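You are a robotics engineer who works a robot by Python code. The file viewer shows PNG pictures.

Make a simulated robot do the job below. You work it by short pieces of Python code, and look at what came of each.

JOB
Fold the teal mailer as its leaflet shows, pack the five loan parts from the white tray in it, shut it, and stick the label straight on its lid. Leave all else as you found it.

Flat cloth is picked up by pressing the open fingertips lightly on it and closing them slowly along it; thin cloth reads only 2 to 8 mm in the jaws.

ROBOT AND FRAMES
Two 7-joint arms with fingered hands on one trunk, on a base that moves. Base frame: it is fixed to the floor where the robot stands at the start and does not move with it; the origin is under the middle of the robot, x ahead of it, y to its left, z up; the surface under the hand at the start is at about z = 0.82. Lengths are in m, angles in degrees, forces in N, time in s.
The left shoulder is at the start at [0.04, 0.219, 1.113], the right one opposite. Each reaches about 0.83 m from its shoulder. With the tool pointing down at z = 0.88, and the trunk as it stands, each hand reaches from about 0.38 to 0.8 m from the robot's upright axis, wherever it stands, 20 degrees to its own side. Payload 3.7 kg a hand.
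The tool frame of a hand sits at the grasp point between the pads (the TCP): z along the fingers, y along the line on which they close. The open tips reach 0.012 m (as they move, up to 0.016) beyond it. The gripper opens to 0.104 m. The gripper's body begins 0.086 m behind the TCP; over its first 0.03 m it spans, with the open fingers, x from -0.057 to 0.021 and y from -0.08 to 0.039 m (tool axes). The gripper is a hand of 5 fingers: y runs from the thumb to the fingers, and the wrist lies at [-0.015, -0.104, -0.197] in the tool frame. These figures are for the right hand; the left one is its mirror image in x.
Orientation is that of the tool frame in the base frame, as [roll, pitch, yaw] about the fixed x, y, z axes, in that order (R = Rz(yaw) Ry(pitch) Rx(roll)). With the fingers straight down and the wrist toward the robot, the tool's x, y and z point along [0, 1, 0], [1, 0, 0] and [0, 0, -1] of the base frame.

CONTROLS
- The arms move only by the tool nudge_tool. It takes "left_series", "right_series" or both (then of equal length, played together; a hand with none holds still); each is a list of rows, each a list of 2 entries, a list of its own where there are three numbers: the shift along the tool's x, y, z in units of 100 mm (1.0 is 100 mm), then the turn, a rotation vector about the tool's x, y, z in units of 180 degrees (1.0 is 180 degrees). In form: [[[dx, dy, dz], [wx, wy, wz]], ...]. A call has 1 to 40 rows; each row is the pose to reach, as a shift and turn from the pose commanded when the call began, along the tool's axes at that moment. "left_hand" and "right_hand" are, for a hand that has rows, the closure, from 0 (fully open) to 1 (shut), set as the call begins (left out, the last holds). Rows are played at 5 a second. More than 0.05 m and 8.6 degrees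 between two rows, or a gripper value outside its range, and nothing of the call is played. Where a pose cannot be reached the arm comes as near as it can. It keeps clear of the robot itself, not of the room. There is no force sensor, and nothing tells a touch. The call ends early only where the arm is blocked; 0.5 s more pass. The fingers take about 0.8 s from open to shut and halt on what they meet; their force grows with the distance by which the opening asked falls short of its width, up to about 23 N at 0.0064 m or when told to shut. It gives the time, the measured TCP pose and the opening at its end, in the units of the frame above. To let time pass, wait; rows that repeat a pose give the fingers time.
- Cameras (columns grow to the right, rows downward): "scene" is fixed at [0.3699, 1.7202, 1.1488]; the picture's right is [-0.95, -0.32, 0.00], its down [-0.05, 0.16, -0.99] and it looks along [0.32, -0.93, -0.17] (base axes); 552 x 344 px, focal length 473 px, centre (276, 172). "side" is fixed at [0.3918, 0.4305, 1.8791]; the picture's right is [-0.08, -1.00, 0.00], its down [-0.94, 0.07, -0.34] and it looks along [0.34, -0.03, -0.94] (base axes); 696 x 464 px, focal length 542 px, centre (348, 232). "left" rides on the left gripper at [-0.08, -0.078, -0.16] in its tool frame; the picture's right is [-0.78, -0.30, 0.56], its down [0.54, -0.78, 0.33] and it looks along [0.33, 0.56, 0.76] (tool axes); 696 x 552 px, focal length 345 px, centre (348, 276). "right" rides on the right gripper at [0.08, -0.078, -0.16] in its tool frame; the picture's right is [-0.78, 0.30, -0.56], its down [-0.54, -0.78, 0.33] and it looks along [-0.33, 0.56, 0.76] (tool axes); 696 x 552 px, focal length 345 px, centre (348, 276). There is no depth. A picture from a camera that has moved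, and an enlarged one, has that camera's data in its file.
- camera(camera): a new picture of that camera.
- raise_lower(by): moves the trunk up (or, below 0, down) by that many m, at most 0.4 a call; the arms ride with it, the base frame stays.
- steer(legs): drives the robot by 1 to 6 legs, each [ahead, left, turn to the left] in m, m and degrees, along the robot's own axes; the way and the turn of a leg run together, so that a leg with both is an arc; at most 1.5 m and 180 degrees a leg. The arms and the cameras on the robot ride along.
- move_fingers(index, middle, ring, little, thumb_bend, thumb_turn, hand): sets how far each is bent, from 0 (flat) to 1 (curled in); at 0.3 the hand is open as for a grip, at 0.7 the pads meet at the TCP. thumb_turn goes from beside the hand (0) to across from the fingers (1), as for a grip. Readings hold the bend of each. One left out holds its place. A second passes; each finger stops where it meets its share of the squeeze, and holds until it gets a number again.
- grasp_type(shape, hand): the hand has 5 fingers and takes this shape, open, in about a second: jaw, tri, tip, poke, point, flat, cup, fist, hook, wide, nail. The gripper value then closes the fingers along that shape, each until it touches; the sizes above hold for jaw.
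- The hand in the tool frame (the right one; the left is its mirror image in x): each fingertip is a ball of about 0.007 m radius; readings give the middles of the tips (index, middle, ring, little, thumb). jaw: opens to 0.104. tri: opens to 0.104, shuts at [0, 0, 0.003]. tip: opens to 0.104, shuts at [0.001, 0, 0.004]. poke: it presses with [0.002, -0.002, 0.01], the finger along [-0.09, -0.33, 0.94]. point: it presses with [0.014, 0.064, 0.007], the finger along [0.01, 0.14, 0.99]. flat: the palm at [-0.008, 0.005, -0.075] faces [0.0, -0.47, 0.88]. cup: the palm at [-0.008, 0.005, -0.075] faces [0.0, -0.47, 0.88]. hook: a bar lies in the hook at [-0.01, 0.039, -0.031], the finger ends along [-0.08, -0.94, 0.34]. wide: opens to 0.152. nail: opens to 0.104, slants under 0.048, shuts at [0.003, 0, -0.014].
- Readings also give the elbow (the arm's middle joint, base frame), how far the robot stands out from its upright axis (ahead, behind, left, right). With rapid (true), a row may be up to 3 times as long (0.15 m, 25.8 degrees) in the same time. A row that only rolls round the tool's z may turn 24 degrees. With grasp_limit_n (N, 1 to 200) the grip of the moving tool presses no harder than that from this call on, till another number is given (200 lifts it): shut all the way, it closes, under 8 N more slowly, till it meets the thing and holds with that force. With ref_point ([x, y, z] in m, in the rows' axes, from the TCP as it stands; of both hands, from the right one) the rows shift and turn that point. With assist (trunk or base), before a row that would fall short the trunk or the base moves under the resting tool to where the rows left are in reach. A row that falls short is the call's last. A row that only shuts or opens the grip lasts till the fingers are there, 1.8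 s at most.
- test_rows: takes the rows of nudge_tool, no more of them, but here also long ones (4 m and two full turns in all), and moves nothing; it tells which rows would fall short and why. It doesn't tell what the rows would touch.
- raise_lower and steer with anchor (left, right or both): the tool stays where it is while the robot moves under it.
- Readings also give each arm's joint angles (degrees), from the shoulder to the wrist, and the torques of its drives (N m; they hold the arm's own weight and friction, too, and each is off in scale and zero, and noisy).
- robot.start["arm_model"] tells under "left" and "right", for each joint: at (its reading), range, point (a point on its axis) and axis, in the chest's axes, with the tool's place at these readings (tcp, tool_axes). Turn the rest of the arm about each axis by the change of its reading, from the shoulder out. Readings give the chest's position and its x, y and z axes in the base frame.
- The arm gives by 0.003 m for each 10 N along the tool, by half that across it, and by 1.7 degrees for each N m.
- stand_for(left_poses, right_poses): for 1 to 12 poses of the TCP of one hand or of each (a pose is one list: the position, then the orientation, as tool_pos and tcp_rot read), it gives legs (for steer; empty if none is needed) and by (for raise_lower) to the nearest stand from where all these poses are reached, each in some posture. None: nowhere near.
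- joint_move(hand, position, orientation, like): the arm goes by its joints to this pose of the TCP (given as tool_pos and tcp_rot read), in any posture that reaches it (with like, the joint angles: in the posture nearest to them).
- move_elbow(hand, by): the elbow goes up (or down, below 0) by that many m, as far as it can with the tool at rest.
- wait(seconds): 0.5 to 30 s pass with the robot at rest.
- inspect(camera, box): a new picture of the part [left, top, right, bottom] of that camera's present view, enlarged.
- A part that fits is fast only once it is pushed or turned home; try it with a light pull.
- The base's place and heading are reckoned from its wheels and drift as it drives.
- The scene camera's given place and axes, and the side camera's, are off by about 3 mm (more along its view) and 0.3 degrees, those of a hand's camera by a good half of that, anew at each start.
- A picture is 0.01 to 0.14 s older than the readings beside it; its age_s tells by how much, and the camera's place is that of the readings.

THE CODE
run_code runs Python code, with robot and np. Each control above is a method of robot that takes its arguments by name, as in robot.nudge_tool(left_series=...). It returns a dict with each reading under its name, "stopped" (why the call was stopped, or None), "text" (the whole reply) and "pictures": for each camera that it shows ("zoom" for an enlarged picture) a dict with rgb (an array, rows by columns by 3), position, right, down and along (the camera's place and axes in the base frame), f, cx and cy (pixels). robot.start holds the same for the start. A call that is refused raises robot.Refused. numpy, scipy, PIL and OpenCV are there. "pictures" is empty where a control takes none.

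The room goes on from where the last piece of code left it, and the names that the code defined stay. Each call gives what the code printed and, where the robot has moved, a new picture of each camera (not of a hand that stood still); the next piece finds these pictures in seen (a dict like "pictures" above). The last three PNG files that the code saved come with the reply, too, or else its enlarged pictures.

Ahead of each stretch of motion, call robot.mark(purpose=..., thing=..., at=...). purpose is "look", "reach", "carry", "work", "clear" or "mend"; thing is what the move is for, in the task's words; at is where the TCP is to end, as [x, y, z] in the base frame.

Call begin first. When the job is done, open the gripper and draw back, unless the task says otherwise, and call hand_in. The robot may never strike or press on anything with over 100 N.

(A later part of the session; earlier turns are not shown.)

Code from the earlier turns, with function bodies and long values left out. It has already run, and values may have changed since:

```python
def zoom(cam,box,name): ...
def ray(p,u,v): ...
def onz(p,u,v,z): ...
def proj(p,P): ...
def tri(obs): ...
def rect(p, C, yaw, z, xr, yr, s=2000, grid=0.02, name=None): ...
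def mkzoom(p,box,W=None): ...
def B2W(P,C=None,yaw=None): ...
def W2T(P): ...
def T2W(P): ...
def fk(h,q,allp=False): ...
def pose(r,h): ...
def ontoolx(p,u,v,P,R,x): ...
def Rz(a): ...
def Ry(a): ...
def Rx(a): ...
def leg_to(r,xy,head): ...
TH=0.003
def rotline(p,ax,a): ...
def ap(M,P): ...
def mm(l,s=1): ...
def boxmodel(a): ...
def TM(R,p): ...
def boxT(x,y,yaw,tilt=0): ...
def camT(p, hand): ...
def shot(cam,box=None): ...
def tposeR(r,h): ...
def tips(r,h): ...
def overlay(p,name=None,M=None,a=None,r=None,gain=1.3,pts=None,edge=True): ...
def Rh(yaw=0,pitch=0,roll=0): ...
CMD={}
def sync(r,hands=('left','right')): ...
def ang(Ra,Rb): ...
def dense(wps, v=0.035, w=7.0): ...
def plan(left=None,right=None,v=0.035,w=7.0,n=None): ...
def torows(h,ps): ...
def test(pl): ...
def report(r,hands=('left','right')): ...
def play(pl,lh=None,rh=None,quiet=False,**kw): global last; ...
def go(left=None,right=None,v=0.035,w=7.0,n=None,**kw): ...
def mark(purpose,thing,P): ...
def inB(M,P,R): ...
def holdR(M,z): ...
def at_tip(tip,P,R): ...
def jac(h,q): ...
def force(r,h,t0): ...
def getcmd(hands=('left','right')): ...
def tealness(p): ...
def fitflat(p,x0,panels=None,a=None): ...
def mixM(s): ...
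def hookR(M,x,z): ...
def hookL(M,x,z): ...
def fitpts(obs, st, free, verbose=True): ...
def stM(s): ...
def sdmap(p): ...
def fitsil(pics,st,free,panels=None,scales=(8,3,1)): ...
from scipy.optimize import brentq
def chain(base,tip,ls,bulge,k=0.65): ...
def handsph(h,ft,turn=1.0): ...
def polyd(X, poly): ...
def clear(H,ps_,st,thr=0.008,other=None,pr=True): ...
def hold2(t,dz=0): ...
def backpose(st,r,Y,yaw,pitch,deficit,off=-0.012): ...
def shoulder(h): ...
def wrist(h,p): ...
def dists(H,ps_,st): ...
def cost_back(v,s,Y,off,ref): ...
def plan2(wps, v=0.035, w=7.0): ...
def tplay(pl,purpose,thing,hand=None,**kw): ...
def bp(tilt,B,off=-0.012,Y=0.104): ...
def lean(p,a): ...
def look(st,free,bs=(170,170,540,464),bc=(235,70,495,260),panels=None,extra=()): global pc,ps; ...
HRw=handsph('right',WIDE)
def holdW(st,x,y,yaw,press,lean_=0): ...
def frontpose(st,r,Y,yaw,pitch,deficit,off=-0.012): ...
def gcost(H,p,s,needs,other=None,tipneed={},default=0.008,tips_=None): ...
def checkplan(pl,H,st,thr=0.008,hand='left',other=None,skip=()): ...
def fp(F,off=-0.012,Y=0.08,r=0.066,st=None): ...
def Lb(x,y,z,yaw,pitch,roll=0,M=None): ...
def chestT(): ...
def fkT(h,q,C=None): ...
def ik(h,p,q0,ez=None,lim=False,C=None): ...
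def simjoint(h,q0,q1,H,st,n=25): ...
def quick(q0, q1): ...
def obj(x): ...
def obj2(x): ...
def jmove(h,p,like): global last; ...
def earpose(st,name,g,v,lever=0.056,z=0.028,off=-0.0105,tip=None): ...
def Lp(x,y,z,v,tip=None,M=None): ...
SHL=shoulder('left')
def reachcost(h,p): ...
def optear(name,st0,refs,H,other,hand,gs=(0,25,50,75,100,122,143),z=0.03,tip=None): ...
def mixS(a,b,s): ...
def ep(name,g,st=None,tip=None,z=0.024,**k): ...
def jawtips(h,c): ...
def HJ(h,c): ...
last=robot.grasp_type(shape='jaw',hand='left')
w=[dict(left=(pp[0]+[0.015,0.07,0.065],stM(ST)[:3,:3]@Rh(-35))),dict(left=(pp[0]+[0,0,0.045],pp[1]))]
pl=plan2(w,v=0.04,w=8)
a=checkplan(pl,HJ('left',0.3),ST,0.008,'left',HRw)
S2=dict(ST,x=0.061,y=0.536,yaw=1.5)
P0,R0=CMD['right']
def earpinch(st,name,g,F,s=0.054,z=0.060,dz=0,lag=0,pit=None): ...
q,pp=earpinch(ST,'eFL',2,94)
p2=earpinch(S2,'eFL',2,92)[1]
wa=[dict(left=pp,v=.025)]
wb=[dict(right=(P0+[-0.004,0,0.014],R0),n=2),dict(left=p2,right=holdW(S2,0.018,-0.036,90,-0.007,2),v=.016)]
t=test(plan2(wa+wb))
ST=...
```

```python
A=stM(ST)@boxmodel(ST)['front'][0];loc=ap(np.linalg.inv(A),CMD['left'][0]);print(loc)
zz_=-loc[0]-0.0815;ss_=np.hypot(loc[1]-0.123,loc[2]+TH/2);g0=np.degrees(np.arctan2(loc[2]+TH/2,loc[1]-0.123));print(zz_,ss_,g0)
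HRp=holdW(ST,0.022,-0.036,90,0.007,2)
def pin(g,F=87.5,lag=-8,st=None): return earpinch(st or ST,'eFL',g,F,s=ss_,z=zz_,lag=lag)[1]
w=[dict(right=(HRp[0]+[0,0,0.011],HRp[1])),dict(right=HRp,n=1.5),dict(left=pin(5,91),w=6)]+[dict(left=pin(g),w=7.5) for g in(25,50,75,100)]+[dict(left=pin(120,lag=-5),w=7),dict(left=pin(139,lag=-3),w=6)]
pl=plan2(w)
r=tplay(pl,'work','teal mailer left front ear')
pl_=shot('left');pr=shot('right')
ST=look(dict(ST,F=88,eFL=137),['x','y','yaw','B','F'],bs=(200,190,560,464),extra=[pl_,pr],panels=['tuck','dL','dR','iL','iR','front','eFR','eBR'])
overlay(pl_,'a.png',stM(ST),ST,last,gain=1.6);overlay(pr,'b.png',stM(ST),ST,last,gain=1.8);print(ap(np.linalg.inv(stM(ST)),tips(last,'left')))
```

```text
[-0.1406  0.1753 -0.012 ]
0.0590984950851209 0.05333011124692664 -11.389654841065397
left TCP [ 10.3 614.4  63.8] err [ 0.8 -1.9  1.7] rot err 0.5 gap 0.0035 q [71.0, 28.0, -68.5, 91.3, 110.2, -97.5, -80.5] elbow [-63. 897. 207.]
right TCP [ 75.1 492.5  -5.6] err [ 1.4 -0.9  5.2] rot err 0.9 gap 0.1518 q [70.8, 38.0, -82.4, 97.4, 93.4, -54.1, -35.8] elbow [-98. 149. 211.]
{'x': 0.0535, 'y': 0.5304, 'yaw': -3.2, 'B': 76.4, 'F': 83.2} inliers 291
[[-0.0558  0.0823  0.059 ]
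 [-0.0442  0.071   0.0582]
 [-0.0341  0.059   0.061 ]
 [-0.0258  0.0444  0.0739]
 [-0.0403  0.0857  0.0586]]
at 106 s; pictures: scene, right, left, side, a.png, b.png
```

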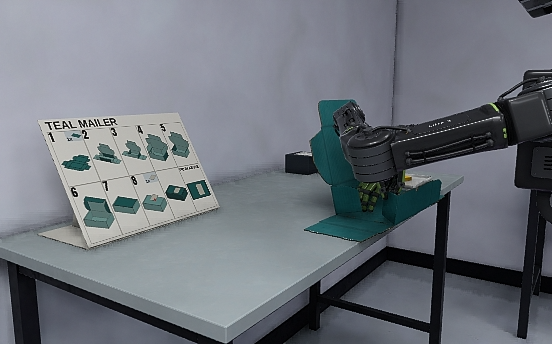

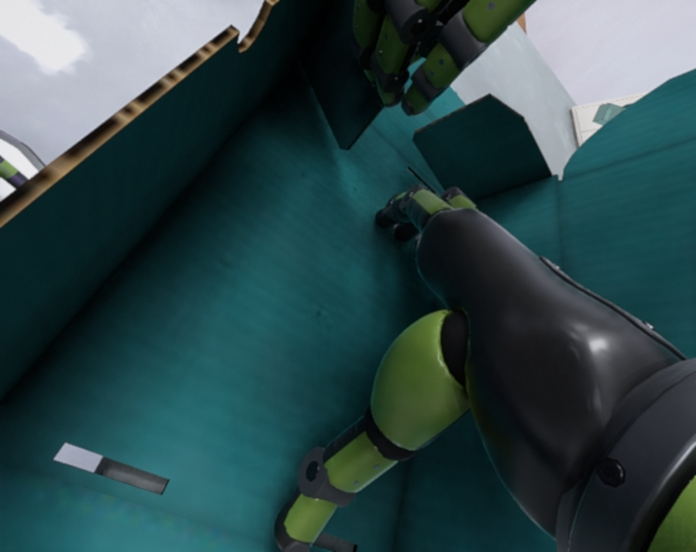

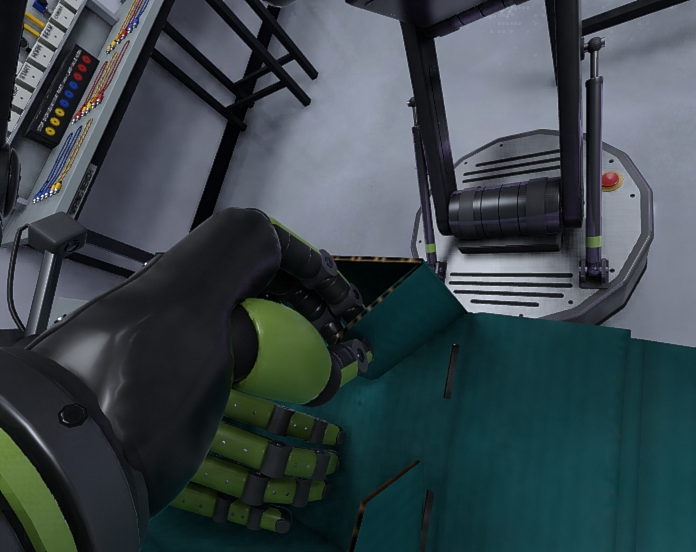

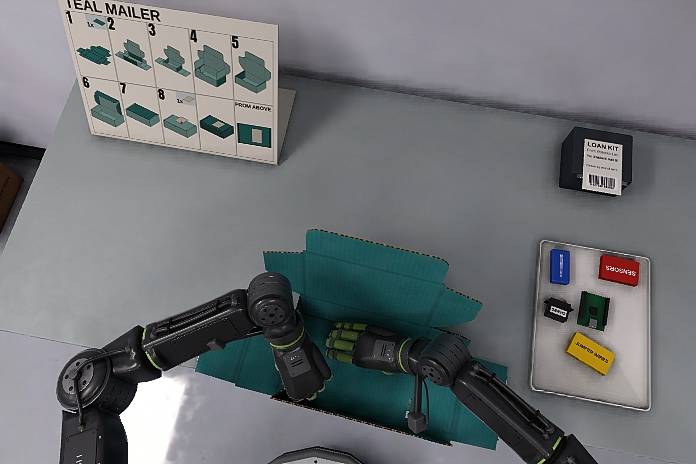

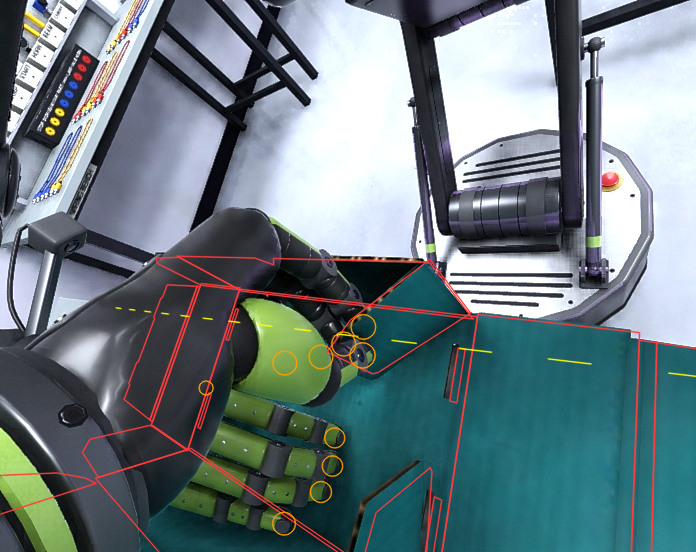

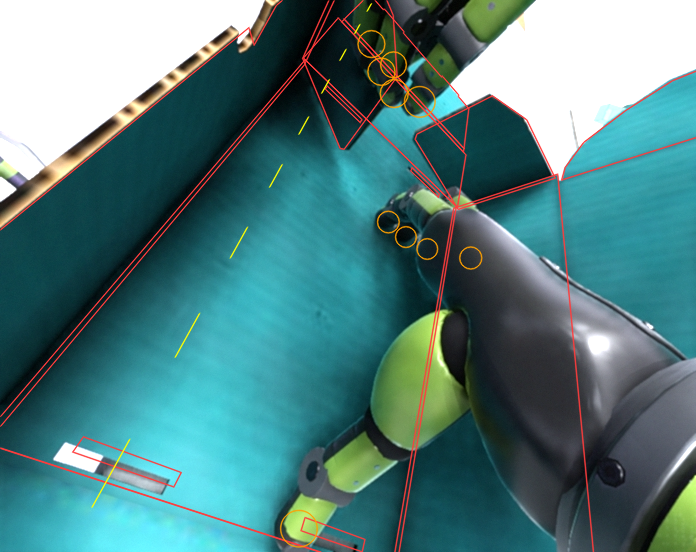

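```python
w=[dict(left=pin(142.5,lag=-3),w=3),dict(left=pin(142.5,lag=-3),n=1.5),dict(left=pin(118,88,lag=-5),w=7.5),dict(left=pin(93,89,lag=-8),w=7.5)]
r=tplay(plan2(w),'work','teal mailer left front ear')
S2=dict(ST,x=0.0465,y=0.530,yaw=-0.5)
PL,RL=CMD['left'];P0,R0=CMD['right']
w=[dict(right=(P0+[0,-0.003,0.014],R0),n=1.5),dict(left=(PL+[-0.016,0,0],Rz(2.5)@RL),right=holdW(S2,0.010,-0.075,90,-0.007,0),v=.014)]
r=tplay(plan2(w),'carry','teal mailer')
pl_=shot('left');pr=shot('right')
ST=look(dict(S2,F=88,eFL=93),['x','y','yaw','B','F'],bs=(200,190,560,464),extra=[pl_,pr],panels=['tuck','dL','dR','iL','iR','front','eFR','eBR'])
overlay(pl_,'b.png',stM(ST),ST,last,gain=1.6);print('left flap front edge depth',ap(stM(ST),[-.077,.27,0]))
```

```text
left TCP [ 32.2 652.9  64.1] err [1.1 0.8 2.6] rot err 0.2 gap 0.003 q [67.0, 43.6, -64.8, 102.9, 103.5, -77.6, -49.8] elbow [-111.  972.  206.]
left TCP [ 15.6 652.8  62.5] err [0.5 0.8 1. ] rot err 0.3 gap 0.0037 q [65.6, 46.3, -64.5, 108.2, 102.1, -74.8, -45.1] elbow [-123.  986.  204.]
right TCP [ 56.4 456.2   2.6] err [ 0.5  1.3 -0.6] rot err 0.3 gap 0.1521 q [71.4, 44.0, -81.7, 100.4, 99.3, -58.1, -41.4] elbow [-117.  120.  218.]
{'x': 0.0428, 'y': 0.5317, 'yaw': 0.3, 'B': 76.3, 'F': 88.1} inliers 295
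left flap front edge depth [-0.0356  0.8012  0.003 ]
at 111 s; pictures: scene, right, left, side, a.png, b.png
```

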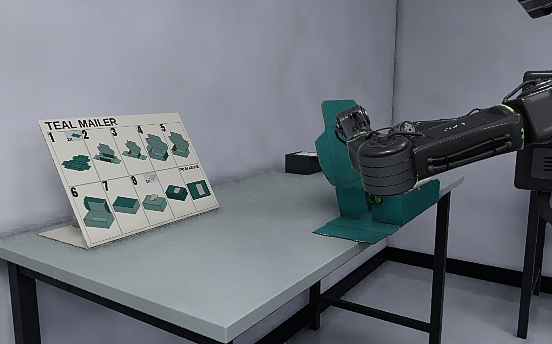

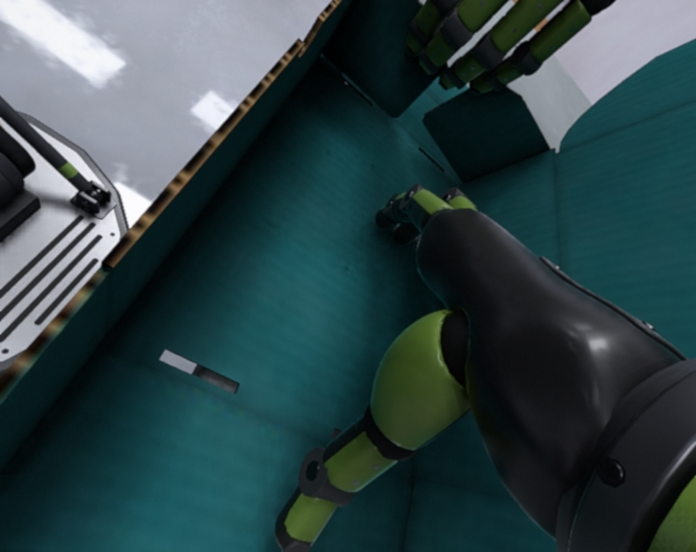

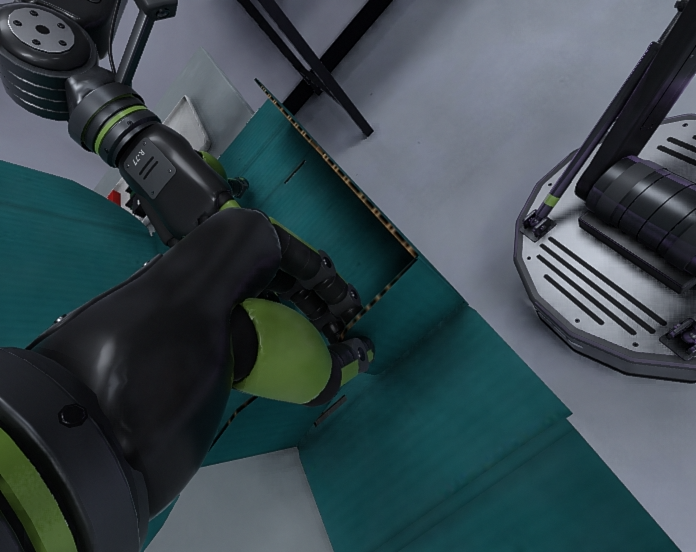

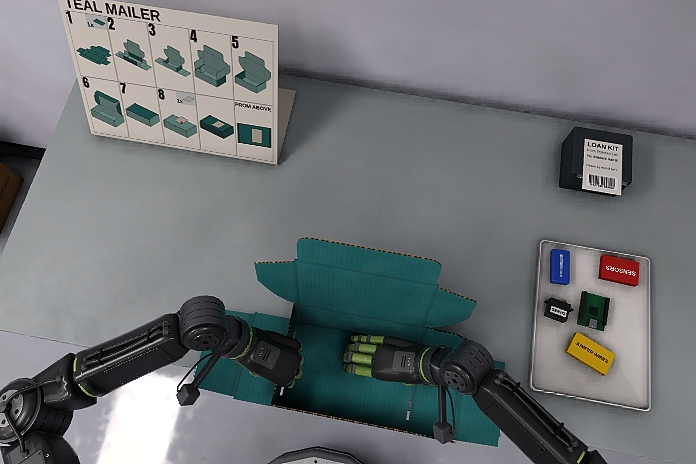

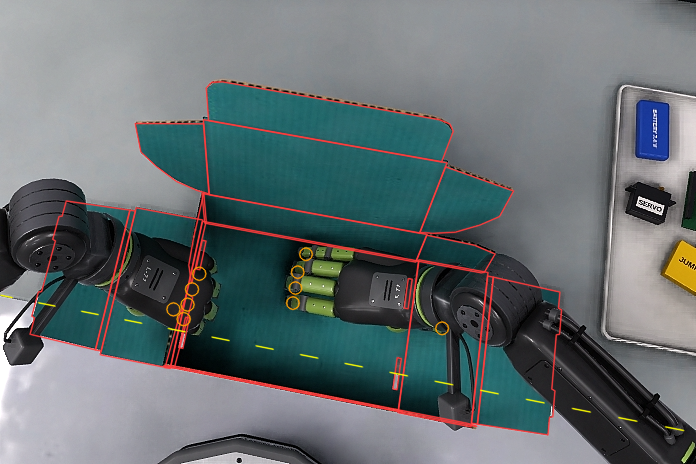

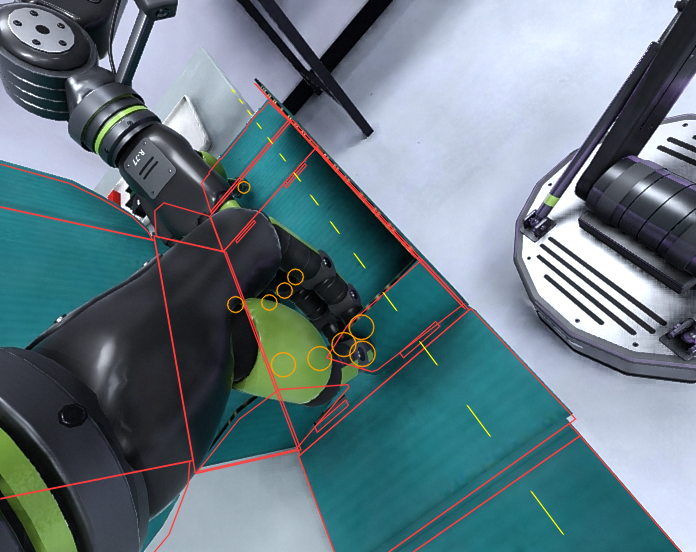

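```python
ST.update(F=91,eFL=92);M0=stM(ST)
C3=0.3;H3=HJ('left',C3);T3=jawtips('left',C3)
HRp=holdW(ST,0.010,-0.080,90,0.007,0)
def sidept(st,sd,S,X,lever,off):
    q=dict(st);q['S'+sd]=S;sy=1 if sd=='L' else -1
    return q,ap(stM(q)@boxmodel(q)['S'+sd][0],[X,sy*(0.126+lever),off])
def lift(S,st=None,sd='L',off=-0.0115,lever=0.142,X=None):
    st=st or ST;sy=1 if sd=='L' else -1;h='left' if sd=='L' else 'right'
    X=np.interp(S,[0,8,45],[-.060,-.058,-.032]) if X is None else X
    q,P=sidept(st,sd,S,X,lever,off)
    return q,at_tip(jawtips(h,C3)[4],P,stM(st)[:3,:3]@Rh(-sy*np.interp(S,[0,60],[65,86]),np.interp(S,[0,30,90],[55,55,45])))
for S in(0,10,25,45,65,90,95):
    q,p=lift(S);print(S,clear(H3,p,q,0.012,(HRw,HRp)),np.linalg.norm(wrist('left',p)-SHL).round(3))
PL,RL=CMD['left']
w0=[dict(right=(HRp[0]+[0,0,0.011],HRp[1])),dict(right=HRp,n=1.5)]
w=[dict(left=(PL,RL),n=1.5),dict(left=(PL+[0,0.003,0.045],RL)),dict(left=at_tip(T3[4],ap(M0,[-.06,.26,.075]),Rh(-80,28))),dict(left=lift(0,lever=0.185,off=0.015,X=-.085)[1]),dict(left=lift(0,lever=0.178,off=-0.028,X=-.08)[1],v=.03),dict(left=lift(0,off=-0.028)[1],v=.025)]
pl=plan2(w,v=0.04,w=8);a=checkplan(pl,H3,ST,0.006,'left');test(plan2(w+[dict(left=lift(S)[1]) for S in(10,25,45,65,90)]));
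```

```text
0 [('iL', 'th1', -7.3), ('table', 'thT', 10.6)] 0.409
10 [('iL', 'th1', -4.1)] 0.406
25 [('iL', 'thT', 0.5)] 0.406
45 [('iL', 'thT', 0.5)] 0.405
65 [('iL', 'thT', 0.5)] 0.391
90 [('iL', 'thT', 0.5)] 0.366
95 [('iL', 'thT', 0.5)] 0.363
left (14, [('iL', 'th1', 3.2)])
left rows 15
every row is in reach
left fingertips at the last pose, as now bent (base frame): [[0.479, 0.525, 1.001], [0.494, 0.523, 0.997], [0.511, 0.523, 1.0], [0.528, 0.527, 1.01], [0.486, 0.533, 0.991]]
at 111 s; pictures: scene, side
```

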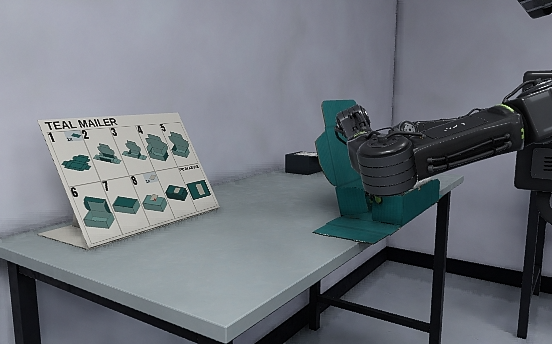

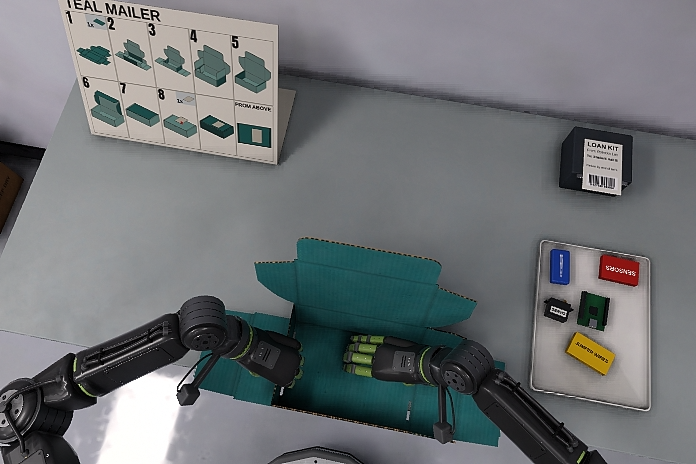

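```python
w[0]=dict(left=(PL,RL),right=(HRp[0]+[0,0,0.011],HRp[1]),n=1.5);w[1]['right']=HRp
r=tplay(plan2(w,v=0.04,w=8),'reach','teal mailer left side wall',lh=C3,grasp_limit_n=200)
print(r['left_fingertips'])
ST=look(ST,['x','y','yaw','B','F'],bs=(200,190,560,464),panels=['tuck','dL','dR','iR','front','eFR','eBR'])
pz=shot('side',(215,290,365,410));overlay(pz,'a.png',stM(ST),ST,last,gain=2)
pr=shot('right',(230,0,580,278));overlay(pr,'b.png',stM(ST),ST,last,gain=2.2);
```

```text
left TCP [ -6.9 776.8  12.9] err [ 1.6 -1.3 -0.7] rot err 0.2 gap 0.07 q [-11.6, 27.6, 19.1, 102.4, 119.7, -74.8, -81.7] elbow [-376.  921.   15.]
right TCP [ 53.1 452.4  -5.8] err [-0.1  0.7  5. ] rot err 0.7 gap 0.1521 q [69.9, 44.4, -81.3, 99.8, 100.0, -57.5, -44.3] elbow [-119.  121.  209.]
[[-0.0066, 0.0427, 0.0036], [0.011, 0.0435, 0.0044], [0.0272, 0.0441, 0.0016], [0.0421, 0.0435, -0.0134], [-0.0004, -0.0453, 0.0031]]
{'x': 0.0426, 'y': 0.5315, 'yaw': 0.4, 'B': 76.2, 'F': 90.7} inliers 235
at 115 s; pictures: scene, right, left, side, a.png, b.png
```

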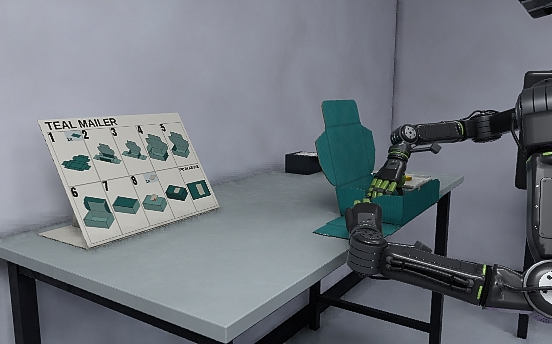

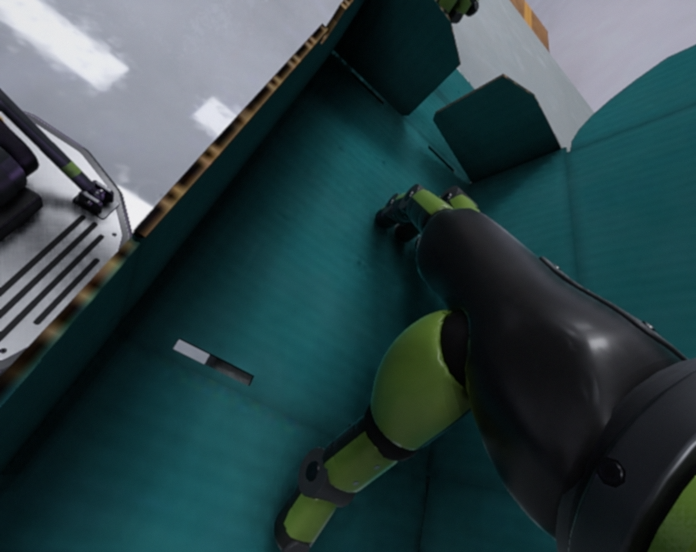

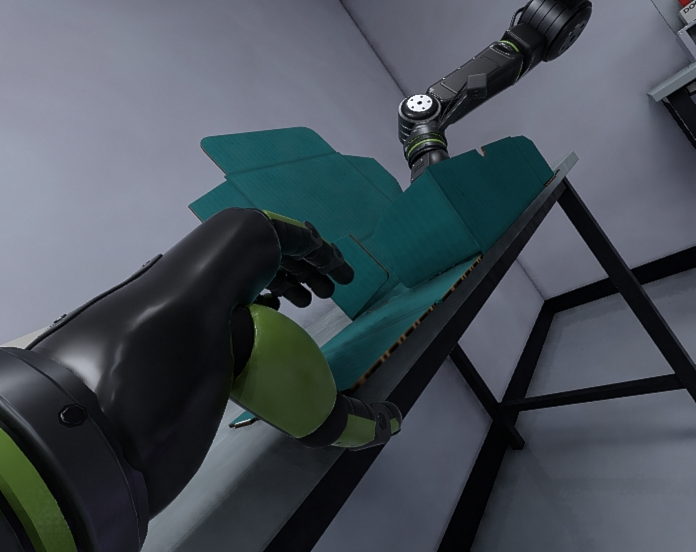

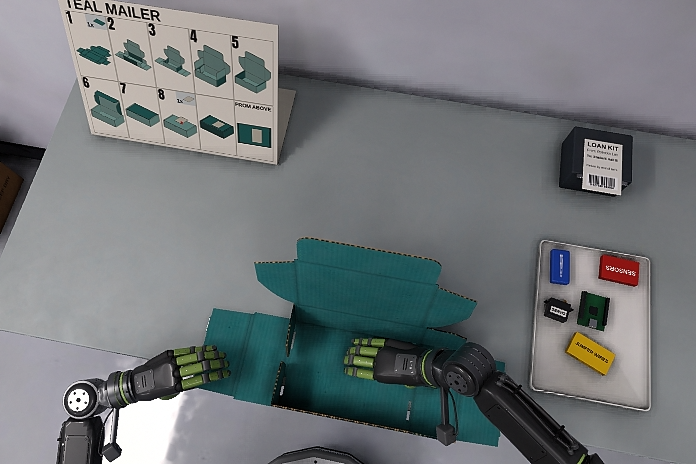

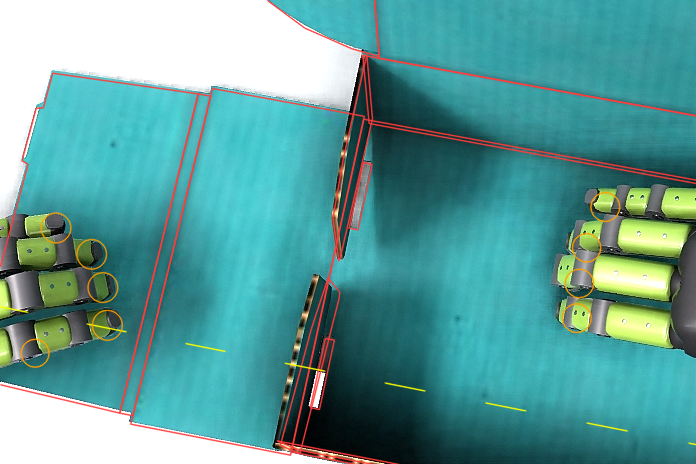

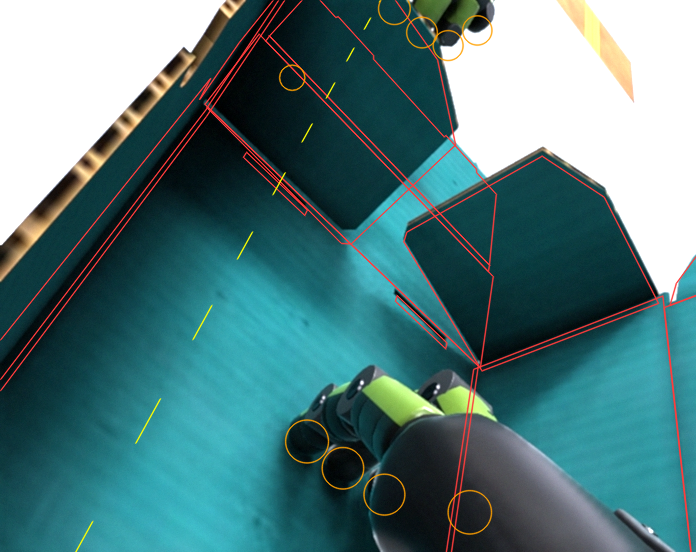

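```python
ST.update(eFL=90)
w=[dict(left=lift(S)[1],v=.026) for S in(0,10,25,45,65,82,93)]
r=tplay(plan2(w),'work','teal mailer left side wall')
pr=shot('right');pl_=shot('left')
ST=look(dict(ST,SL=88,rL=6),['x','y','yaw','B','F'],bs=(200,190,560,464),panels=['tuck','dL','dR','iR','front','eFR','eBR'])
pz=shot('side',(215,290,365,410));overlay(pz,'a.png',stM(ST),ST,last,gain=2)
overlay(pl_,'b.png',stM(ST),ST,last,gain=1.6);overlay(pr,'c.png',stM(ST),ST,last,gain=2);
```

```text
left TCP [ 12.3 629.2 178.6] err [ 0.2 -0.8  0.9] rot err 0.2 gap 0.0722 q [27.3, 36.5, -11.5, 115.4, 110.9, -68.6, -43.6] elbow [-202.  952.   77.]
{'x': 0.0425, 'y': 0.5314, 'yaw': 0.4, 'B': 76.2, 'F': 90.8} inliers 199
at 118 s; pictures: scene, left, side, a.png, b.png, c.png
```

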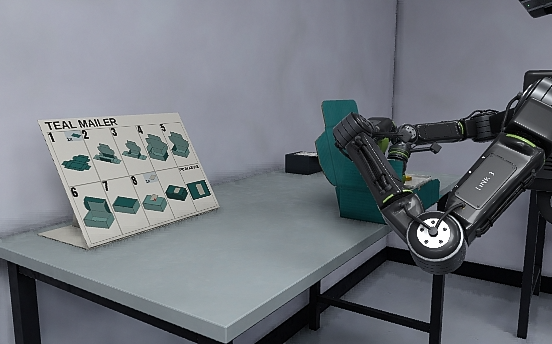

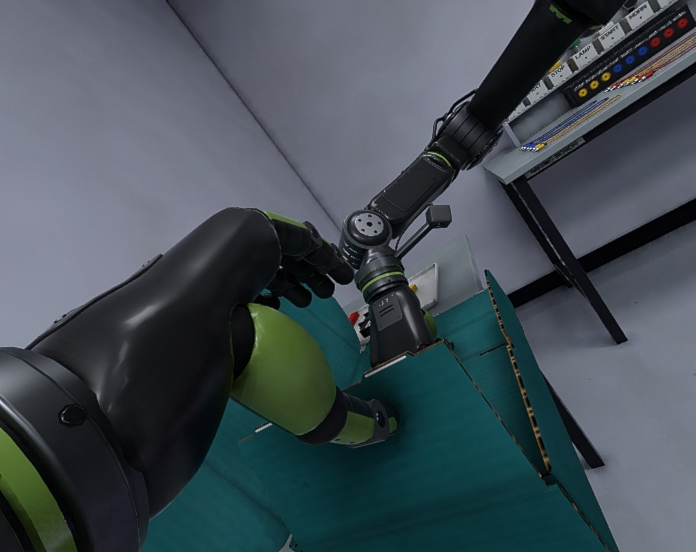

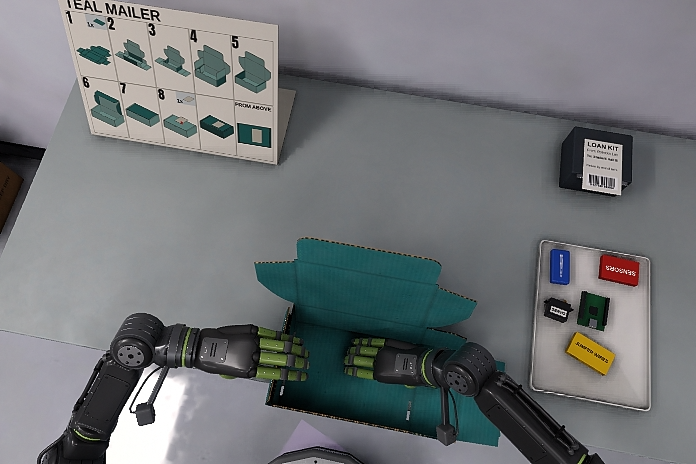

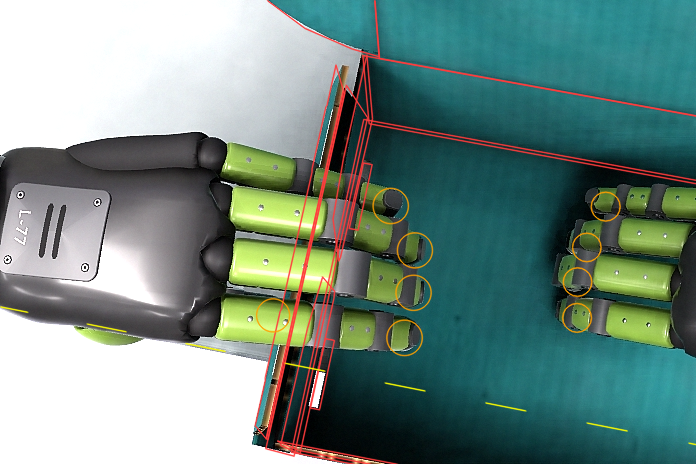

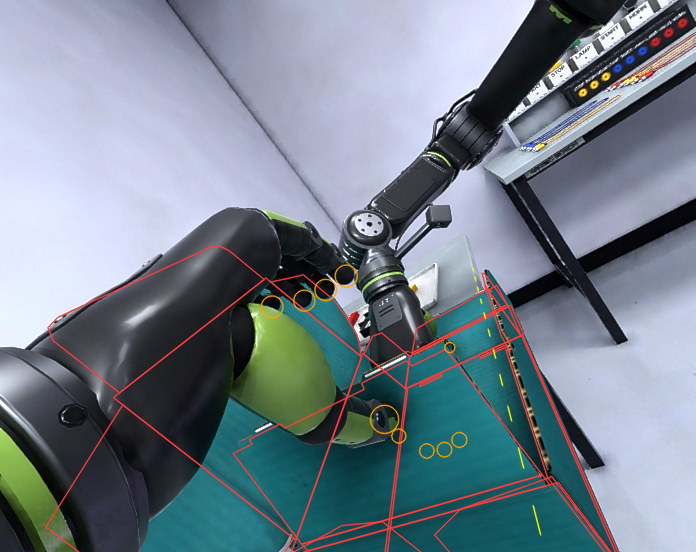

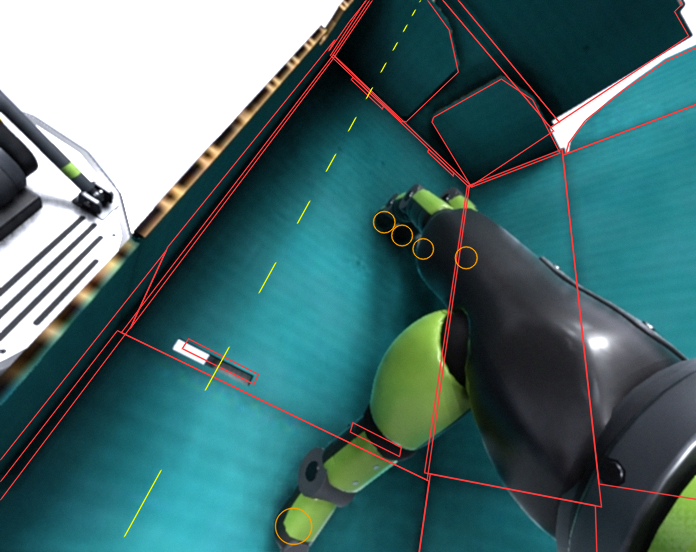

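```python
def rollpose(st,sd,S,r,c,p=None,ell=0.058,X0=-0.012,gap=0.001,thumbY=0.1352):
    sy=1 if sd=='L' else -1;h='left' if sd=='L' else 'right'
    q=dict(st);q['S'+sd]=S;q['r'+sd]=r;M=stM(q);A=M@boxmodel(q)['i'+sd][0];H=HJ(h,c);T=jawtips(h,c)
    fing=np.array([n[:3] in('idx','mid','rin') for n in H[0]]);poly=boxmodel(q)['i'+sd][1];Ai=np.linalg.inv(A)
    def mk(p):
        R=M[:3,:3]@Rh(-sy*90,p)
        def at(off): return at_tip(T[1],ap(A,[X0+0.011,sy*(0.2115+ell),off]),R)
        def d(off):
            P,_=at(off);L=ap(Ai,H[1][fing]@R.T+P);inside=polyd(L*[1,1,0]+[0,0,-TH/2],poly)<1e-9
            dd=np.where(inside,-L[:,2]-TH,polyd(L,poly))-H[2][fing];return dd.min()-gap
        return at(brentq(d,-0.06,-0.005))
    def ty(p):
        P,R=mk(p);return sy*ap(np.linalg.inv(M),P+R@T[4])[1]-thumbY
    if p is None:
        p=brentq(ty,0,75) if ty(0)*ty(75)<0 else 0.
    P,R=mk(p);Mi=np.linalg.inv(M)
    return q,(P,R),p,ap(Mi,P+R@T[4])*1e3,ap(Mi,P+R@T[1])*1e3
ST.update(SL=0,rL=0)
for S,r_,c,p,ell in[(45,3,.3,54,.045),(60,8,.3,56,.052),(75,8,.3,56,.056),(90,10,.3,56,.058),(90,30,.3,56,.058),(90,50,.3,None,.058),(90,70,.3,None,.058),(90,90,.3,None,.058),(90,100,.3,None,.058),(90,100,.45,None,.056),(90,115,.45,None,.056),(90,115,.52,None,.054),(90,130,.55,None,.052),(90,140,.62,None,.05),(90,150,.7,None,.05),(90,165,.8,None,.05)]:
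    q,pp,p,th,mi=rollpose(ST,'L',S,r_,c,p,ell)
    print(S,r_,c,'pitch %.0f'%p,'thumb',th[1:].round(0),'mid',mi[1:].round(0),'TCP',(ap(np.linalg.inv(M0),pp[0])*1e3)[1:].round(0),clear(HJ('left',c),pp,q,0.007,(HRw,CMD['right'])))
```

```text
45 3 0.3 pitch 54 thumb [284.   8.] mid [231.  80.] TCP [260.  46.] [('iL', 'mid2', 1.0), ('table', 'thT', 3.3)]
60 8 0.3 pitch 56 thumb [250.  43.] mid [199. 116.] TCP [227.  82.] [('iL', 'mid2', 1.0)]
75 8 0.3 pitch 56 thumb [215.  62.] mid [164. 136.] TCP [192. 101.] [('iL', 'midT', 1.0)]
90 10 0.3 pitch 56 thumb [176.  70.] mid [125. 143.] TCP [153. 109.] [('iL', 'midT', 1.0)]
90 30 0.3 pitch 56 thumb [155.  66.] mid [104. 139.] TCP [131. 105.] [('iL', 'midT', 1.0)]
90 50 0.3 pitch 57 thumb [135.  54.] mid [ 85. 128.] TCP [112.  93.] [('eFL', 'thT', 2.7), ('SL', 'thT', -0.3), ('iL', 'midT', 1.0)]
90 70 0.3 pitch 45 thumb [135.  50.] mid [ 71. 112.] TCP [105.  84.] [('eFL', 'thT', 2.7), ('SL', 'thT', -0.3), ('iL', 'midT', 1.0)]
90 90 0.3 pitch 37 thumb [135.  39.] mid [63. 92.] TCP [101.  68.] [('eFL', 'thT', 2.7), ('SL', 'thT', -0.3), ('iL', 'midT', 1.0)]
90 100 0.3 pitch 36 thumb [135.  30.] mid [62. 81.] TCP [100.  59.] [('eFL', 'thT', 2.7), ('SL', 'thT', -0.3), ('iL', 'idxT', 1.0)]
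90 100 0.45 pitch 16 thumb [135.  62.] mid [64. 81.] TCP [100.  75.] [('eFL', 'thT', 2.7), ('SL', 'thT', -0.3), ('iL', 'midT', 1.0)]
90 115 0.45 pitch 20 thumb [135.  42.] mid [66. 66.] TCP [101.  58.] [('eFL', 'thT', 2.7), ('SL', 'thT', -0.3), ('iL', 'idxT', 1.0)]
90 115 0.52 pitch 0 thumb [134.  68.] mid [68. 67.] TCP [100.  71.] [('eFL', 'thT', 2.5), ('SL', 'thT', -1.8), ('stL', 'thT', 3.8), ('iL', 'midT', 1.0)]
90 130 0.55 pitch 15 thumb [135.  39.] mid [74. 54.] TCP [105.  50.] [('eFL', 'thT', 2.7), ('SL', 'thT', -0.3), ('iL', 'idxT', 1.0)]
90 140 0.62 pitch 10 thumb [135.  39.] mid [80. 48.] TCP [108.  47.] [('eFL', 'thT', 2.7), ('SL', 'thT', -0.3), ('iL', 'idxT', 1.0)]
Traceback (most recent call last):
  File "code75", line 21, in <module>
    q,pp,p,th,mi=rollpose(ST,'L',S,r_,c,p,ell)
                 ~~~~~~~~^^^^^^^^^^^^^^^^^^^^^
  File "code75", line 16, in rollpose
    p=brentq(ty,0,75) if ty(0)*ty(75)<0 else 0.
                               ~~^^^^
  File "code75", line 14, in ty
    P,R=mk(p);return sy*ap(np.linalg.inv(M),P+R@T[4])[1]-thumbY
        ~~^^^
  File "code75", line 12, in mk
    return at(brentq(d,-0.06,-0.005))
              ~~~~~~^^^^^^^^^^^^^^^^
ValueError: f(a) and f(b) must have different signs
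at 118 s; pictures: none, as the robot has not moved
```

```python
def rollA(st,sd):
    h='left' if sd=='L' else 'right';sy=1 if sd=='L' else -1;M=stM(st);T=jawtips(h,C3)
    back=[dict({h:lift(S,st,sd)[1]},v=.035) for S in(72,50)]
    back+=[{h:at_tip(T[1],ap(M,[-.012,sy*.268,.135]),M[:3,:3]@Rh(-sy*88,46))},{h:at_tip(T[1],ap(M,[-.004,sy*.272,.092]),M[:3,:3]@Rh(-sy*90,47))}]
    fw=[dict({h:rollpose(st,sd,S,r_,.3,p,ell)[1]},v=v) for S,r_,p,ell,v in[(45,3,48,.048,.025),(60,8,54,.052,.025),(75,8,56,.056,.025),(90,10,56,.058,.022),(90,30,56,.058,.018),(90,50,None,.058,.016),(90,70,None,.058,.014),(90,92,None,.058,.014)]]
    return back,fw
back,fw=rollA(ST,'L')
for q in back[2:]: print([clear(H3,q['left'],dict(ST,SL=S),0.01) for S in(35,45,52)])
r=tplay(plan2(back,w=8),'reach','teal mailer left inner wall')
pr=shot('right');ps=shot('side',(170,250,440,430));pc=shot('scene',(265,150,425,250))
s=fitsil([ps,pc,shot('left')],dict(ST,SL=45,rL=3),['SL','rL'],['iL'])
print(clear(H3,tposeR(last,'left'),s,0.02))
overlay(ps,'a.png',stM(s),s,last);overlay(pc,'b.png',stM(s),s,last);
```

```text
[[], [], []]
[[('iL', 'midT', 6.5)], [], []]
left TCP [ 25.8 837.7  66. ] err [0.2 1.3 0.3] rot err 0.1 gap 0.072 q [18.7, 43.6, 3.0, 77.6, 126.4, -100.8, -79.6] elbow [-245.  984.   82.]
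{'SL': 49.0, 'rL': 4.6} inliers 72
[]
at 120 s; pictures: scene, left, side, a.png, b.png
```

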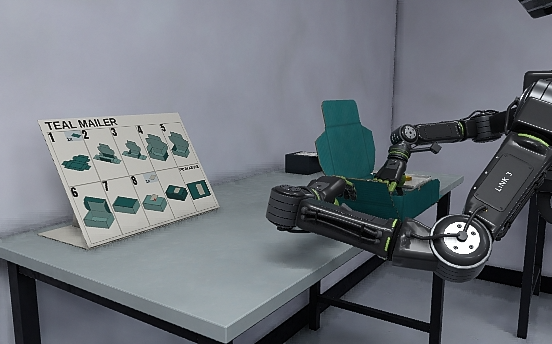

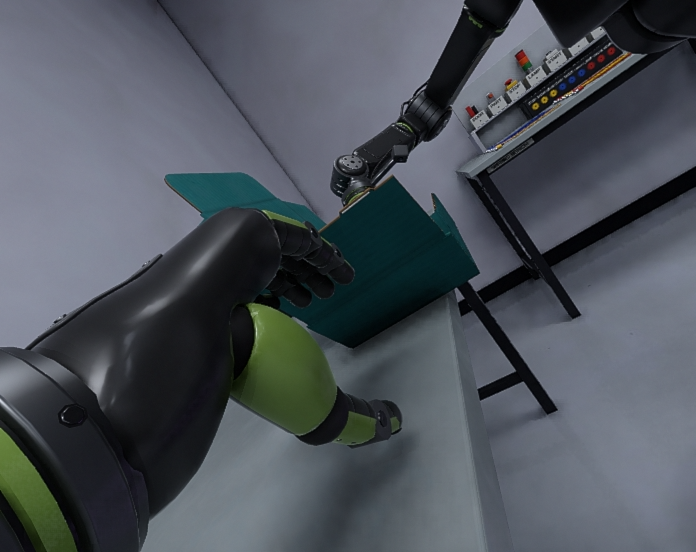

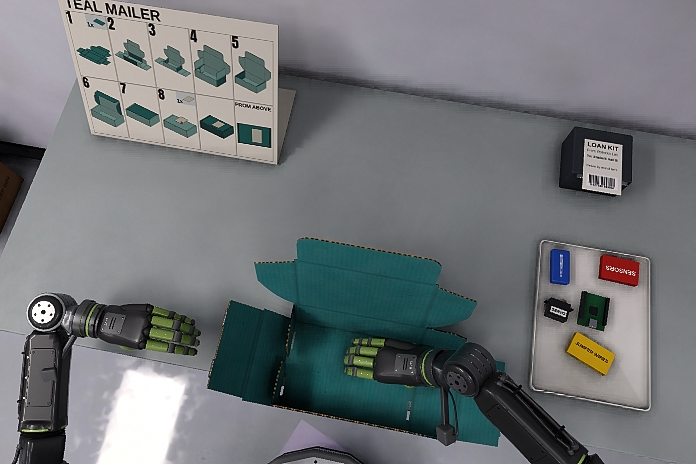

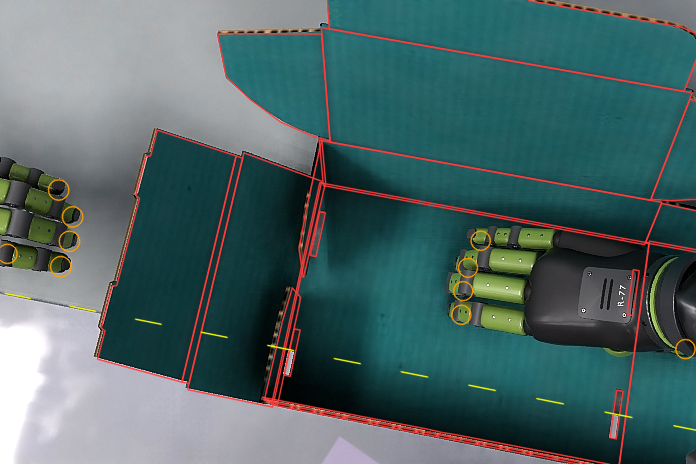

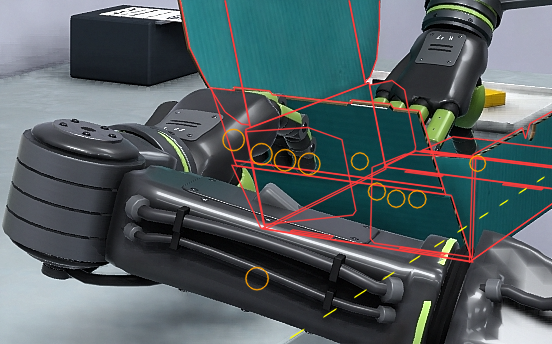

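```python
r=tplay(plan2(fw,w=7),'work','teal mailer left inner wall');print(r['left_fingertips'])
ST=look(dict(ST,SL=90,rL=90),['x','y','yaw','B','F'],bs=(200,190,560,464),panels=['tuck','dL','dR','iR','front','eFR','eBR'])
pz=shot('side',(235,290,385,410));overlay(pz,'a.png',stM(ST),ST,last,gain=2)
pl_=shot('left',(200,120,600,440));overlay(pl_,'b.png',stM(ST),ST,last,gain=1.6);pr=shot('right',(260,0,610,278));overlay(pr,'c.png',None,ST,None,gain=3);
```

```text
left TCP [ 29.8 633.3  70.7] err [-0.   1.1  1.3] rot err 0.3 gap 0.0731 q [23.9, 31.8, -15.6, 103.8, 104.3, -76.8, -57.9] elbow [-209.  930.   53.]
[[-0.006, 0.0436, 0.0046], [0.0104, 0.0447, 0.0038], [0.0272, 0.0441, 0.0016], [0.0421, 0.0435, -0.0134], [0.0001, -0.044, 0.0031]]
{'x': 0.0425, 'y': 0.5314, 'yaw': 0.4, 'B': 76.9, 'F': 91.1} inliers 223
at 123 s; pictures: scene, left, side, a.png, b.png, c.png
```

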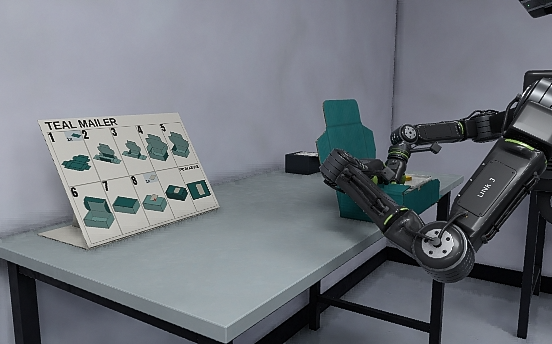

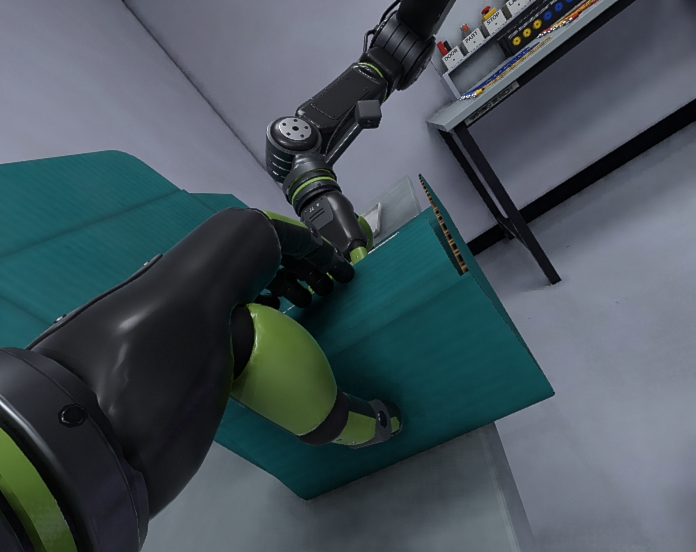

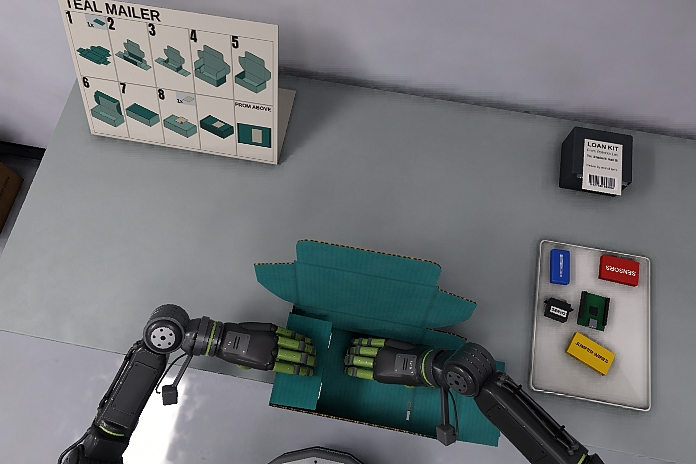

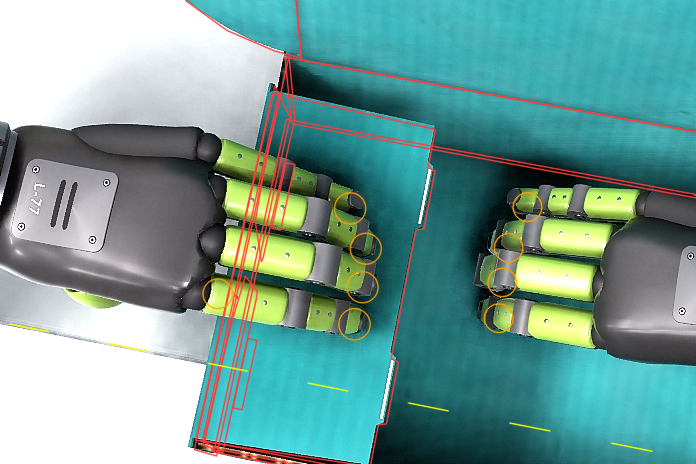

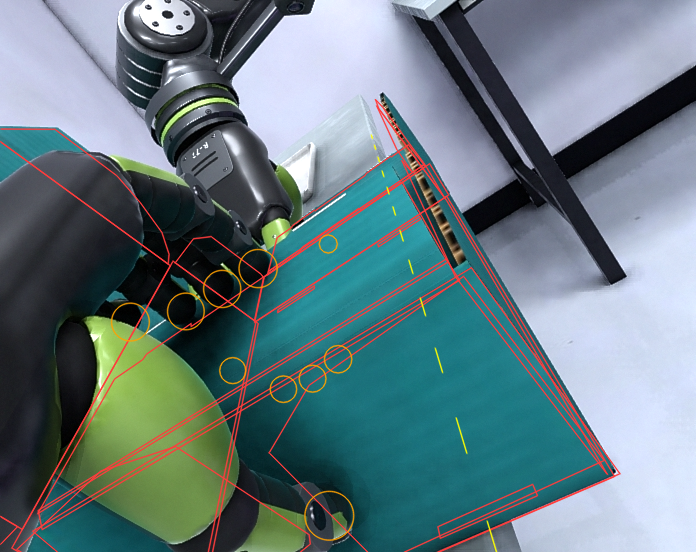

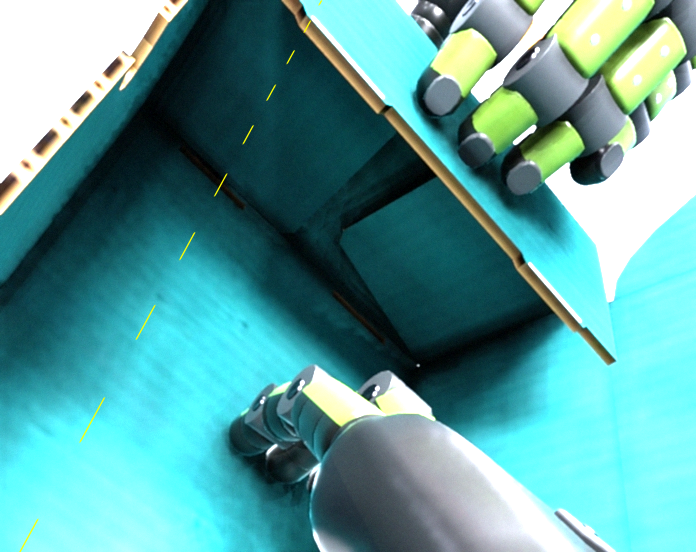

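```python
import inspect as _i
from PIL import Image
pr=shot('right');pl_=shot('left');ps=shot('side',(170,170,540,464))
Image.fromarray(pr['rgb']).save('a.png');Image.fromarray(pl_['rgb']).save('b.png');Image.fromarray(ps['rgb']).save('c.png')
report(last)
```

```text
left TCP [ 29.8 633.3  70.7] err [-0.   1.1  1.3] rot err 0.3 gap 0.0731 q [23.9, 31.8, -15.6, 103.8, 104.3, -76.8, -57.9] elbow [-209.  930.   53.]
right TCP [ 53.  452.8  -5.7] err [-0.2  1.1  5.1] rot err 1.0 gap 0.1521 q [69.7, 44.5, -81.3, 99.8, 100.1, -57.3, -44.5] elbow [-119.  121.  214.]
at 123 s; pictures: a.png, b.png, c.png
```

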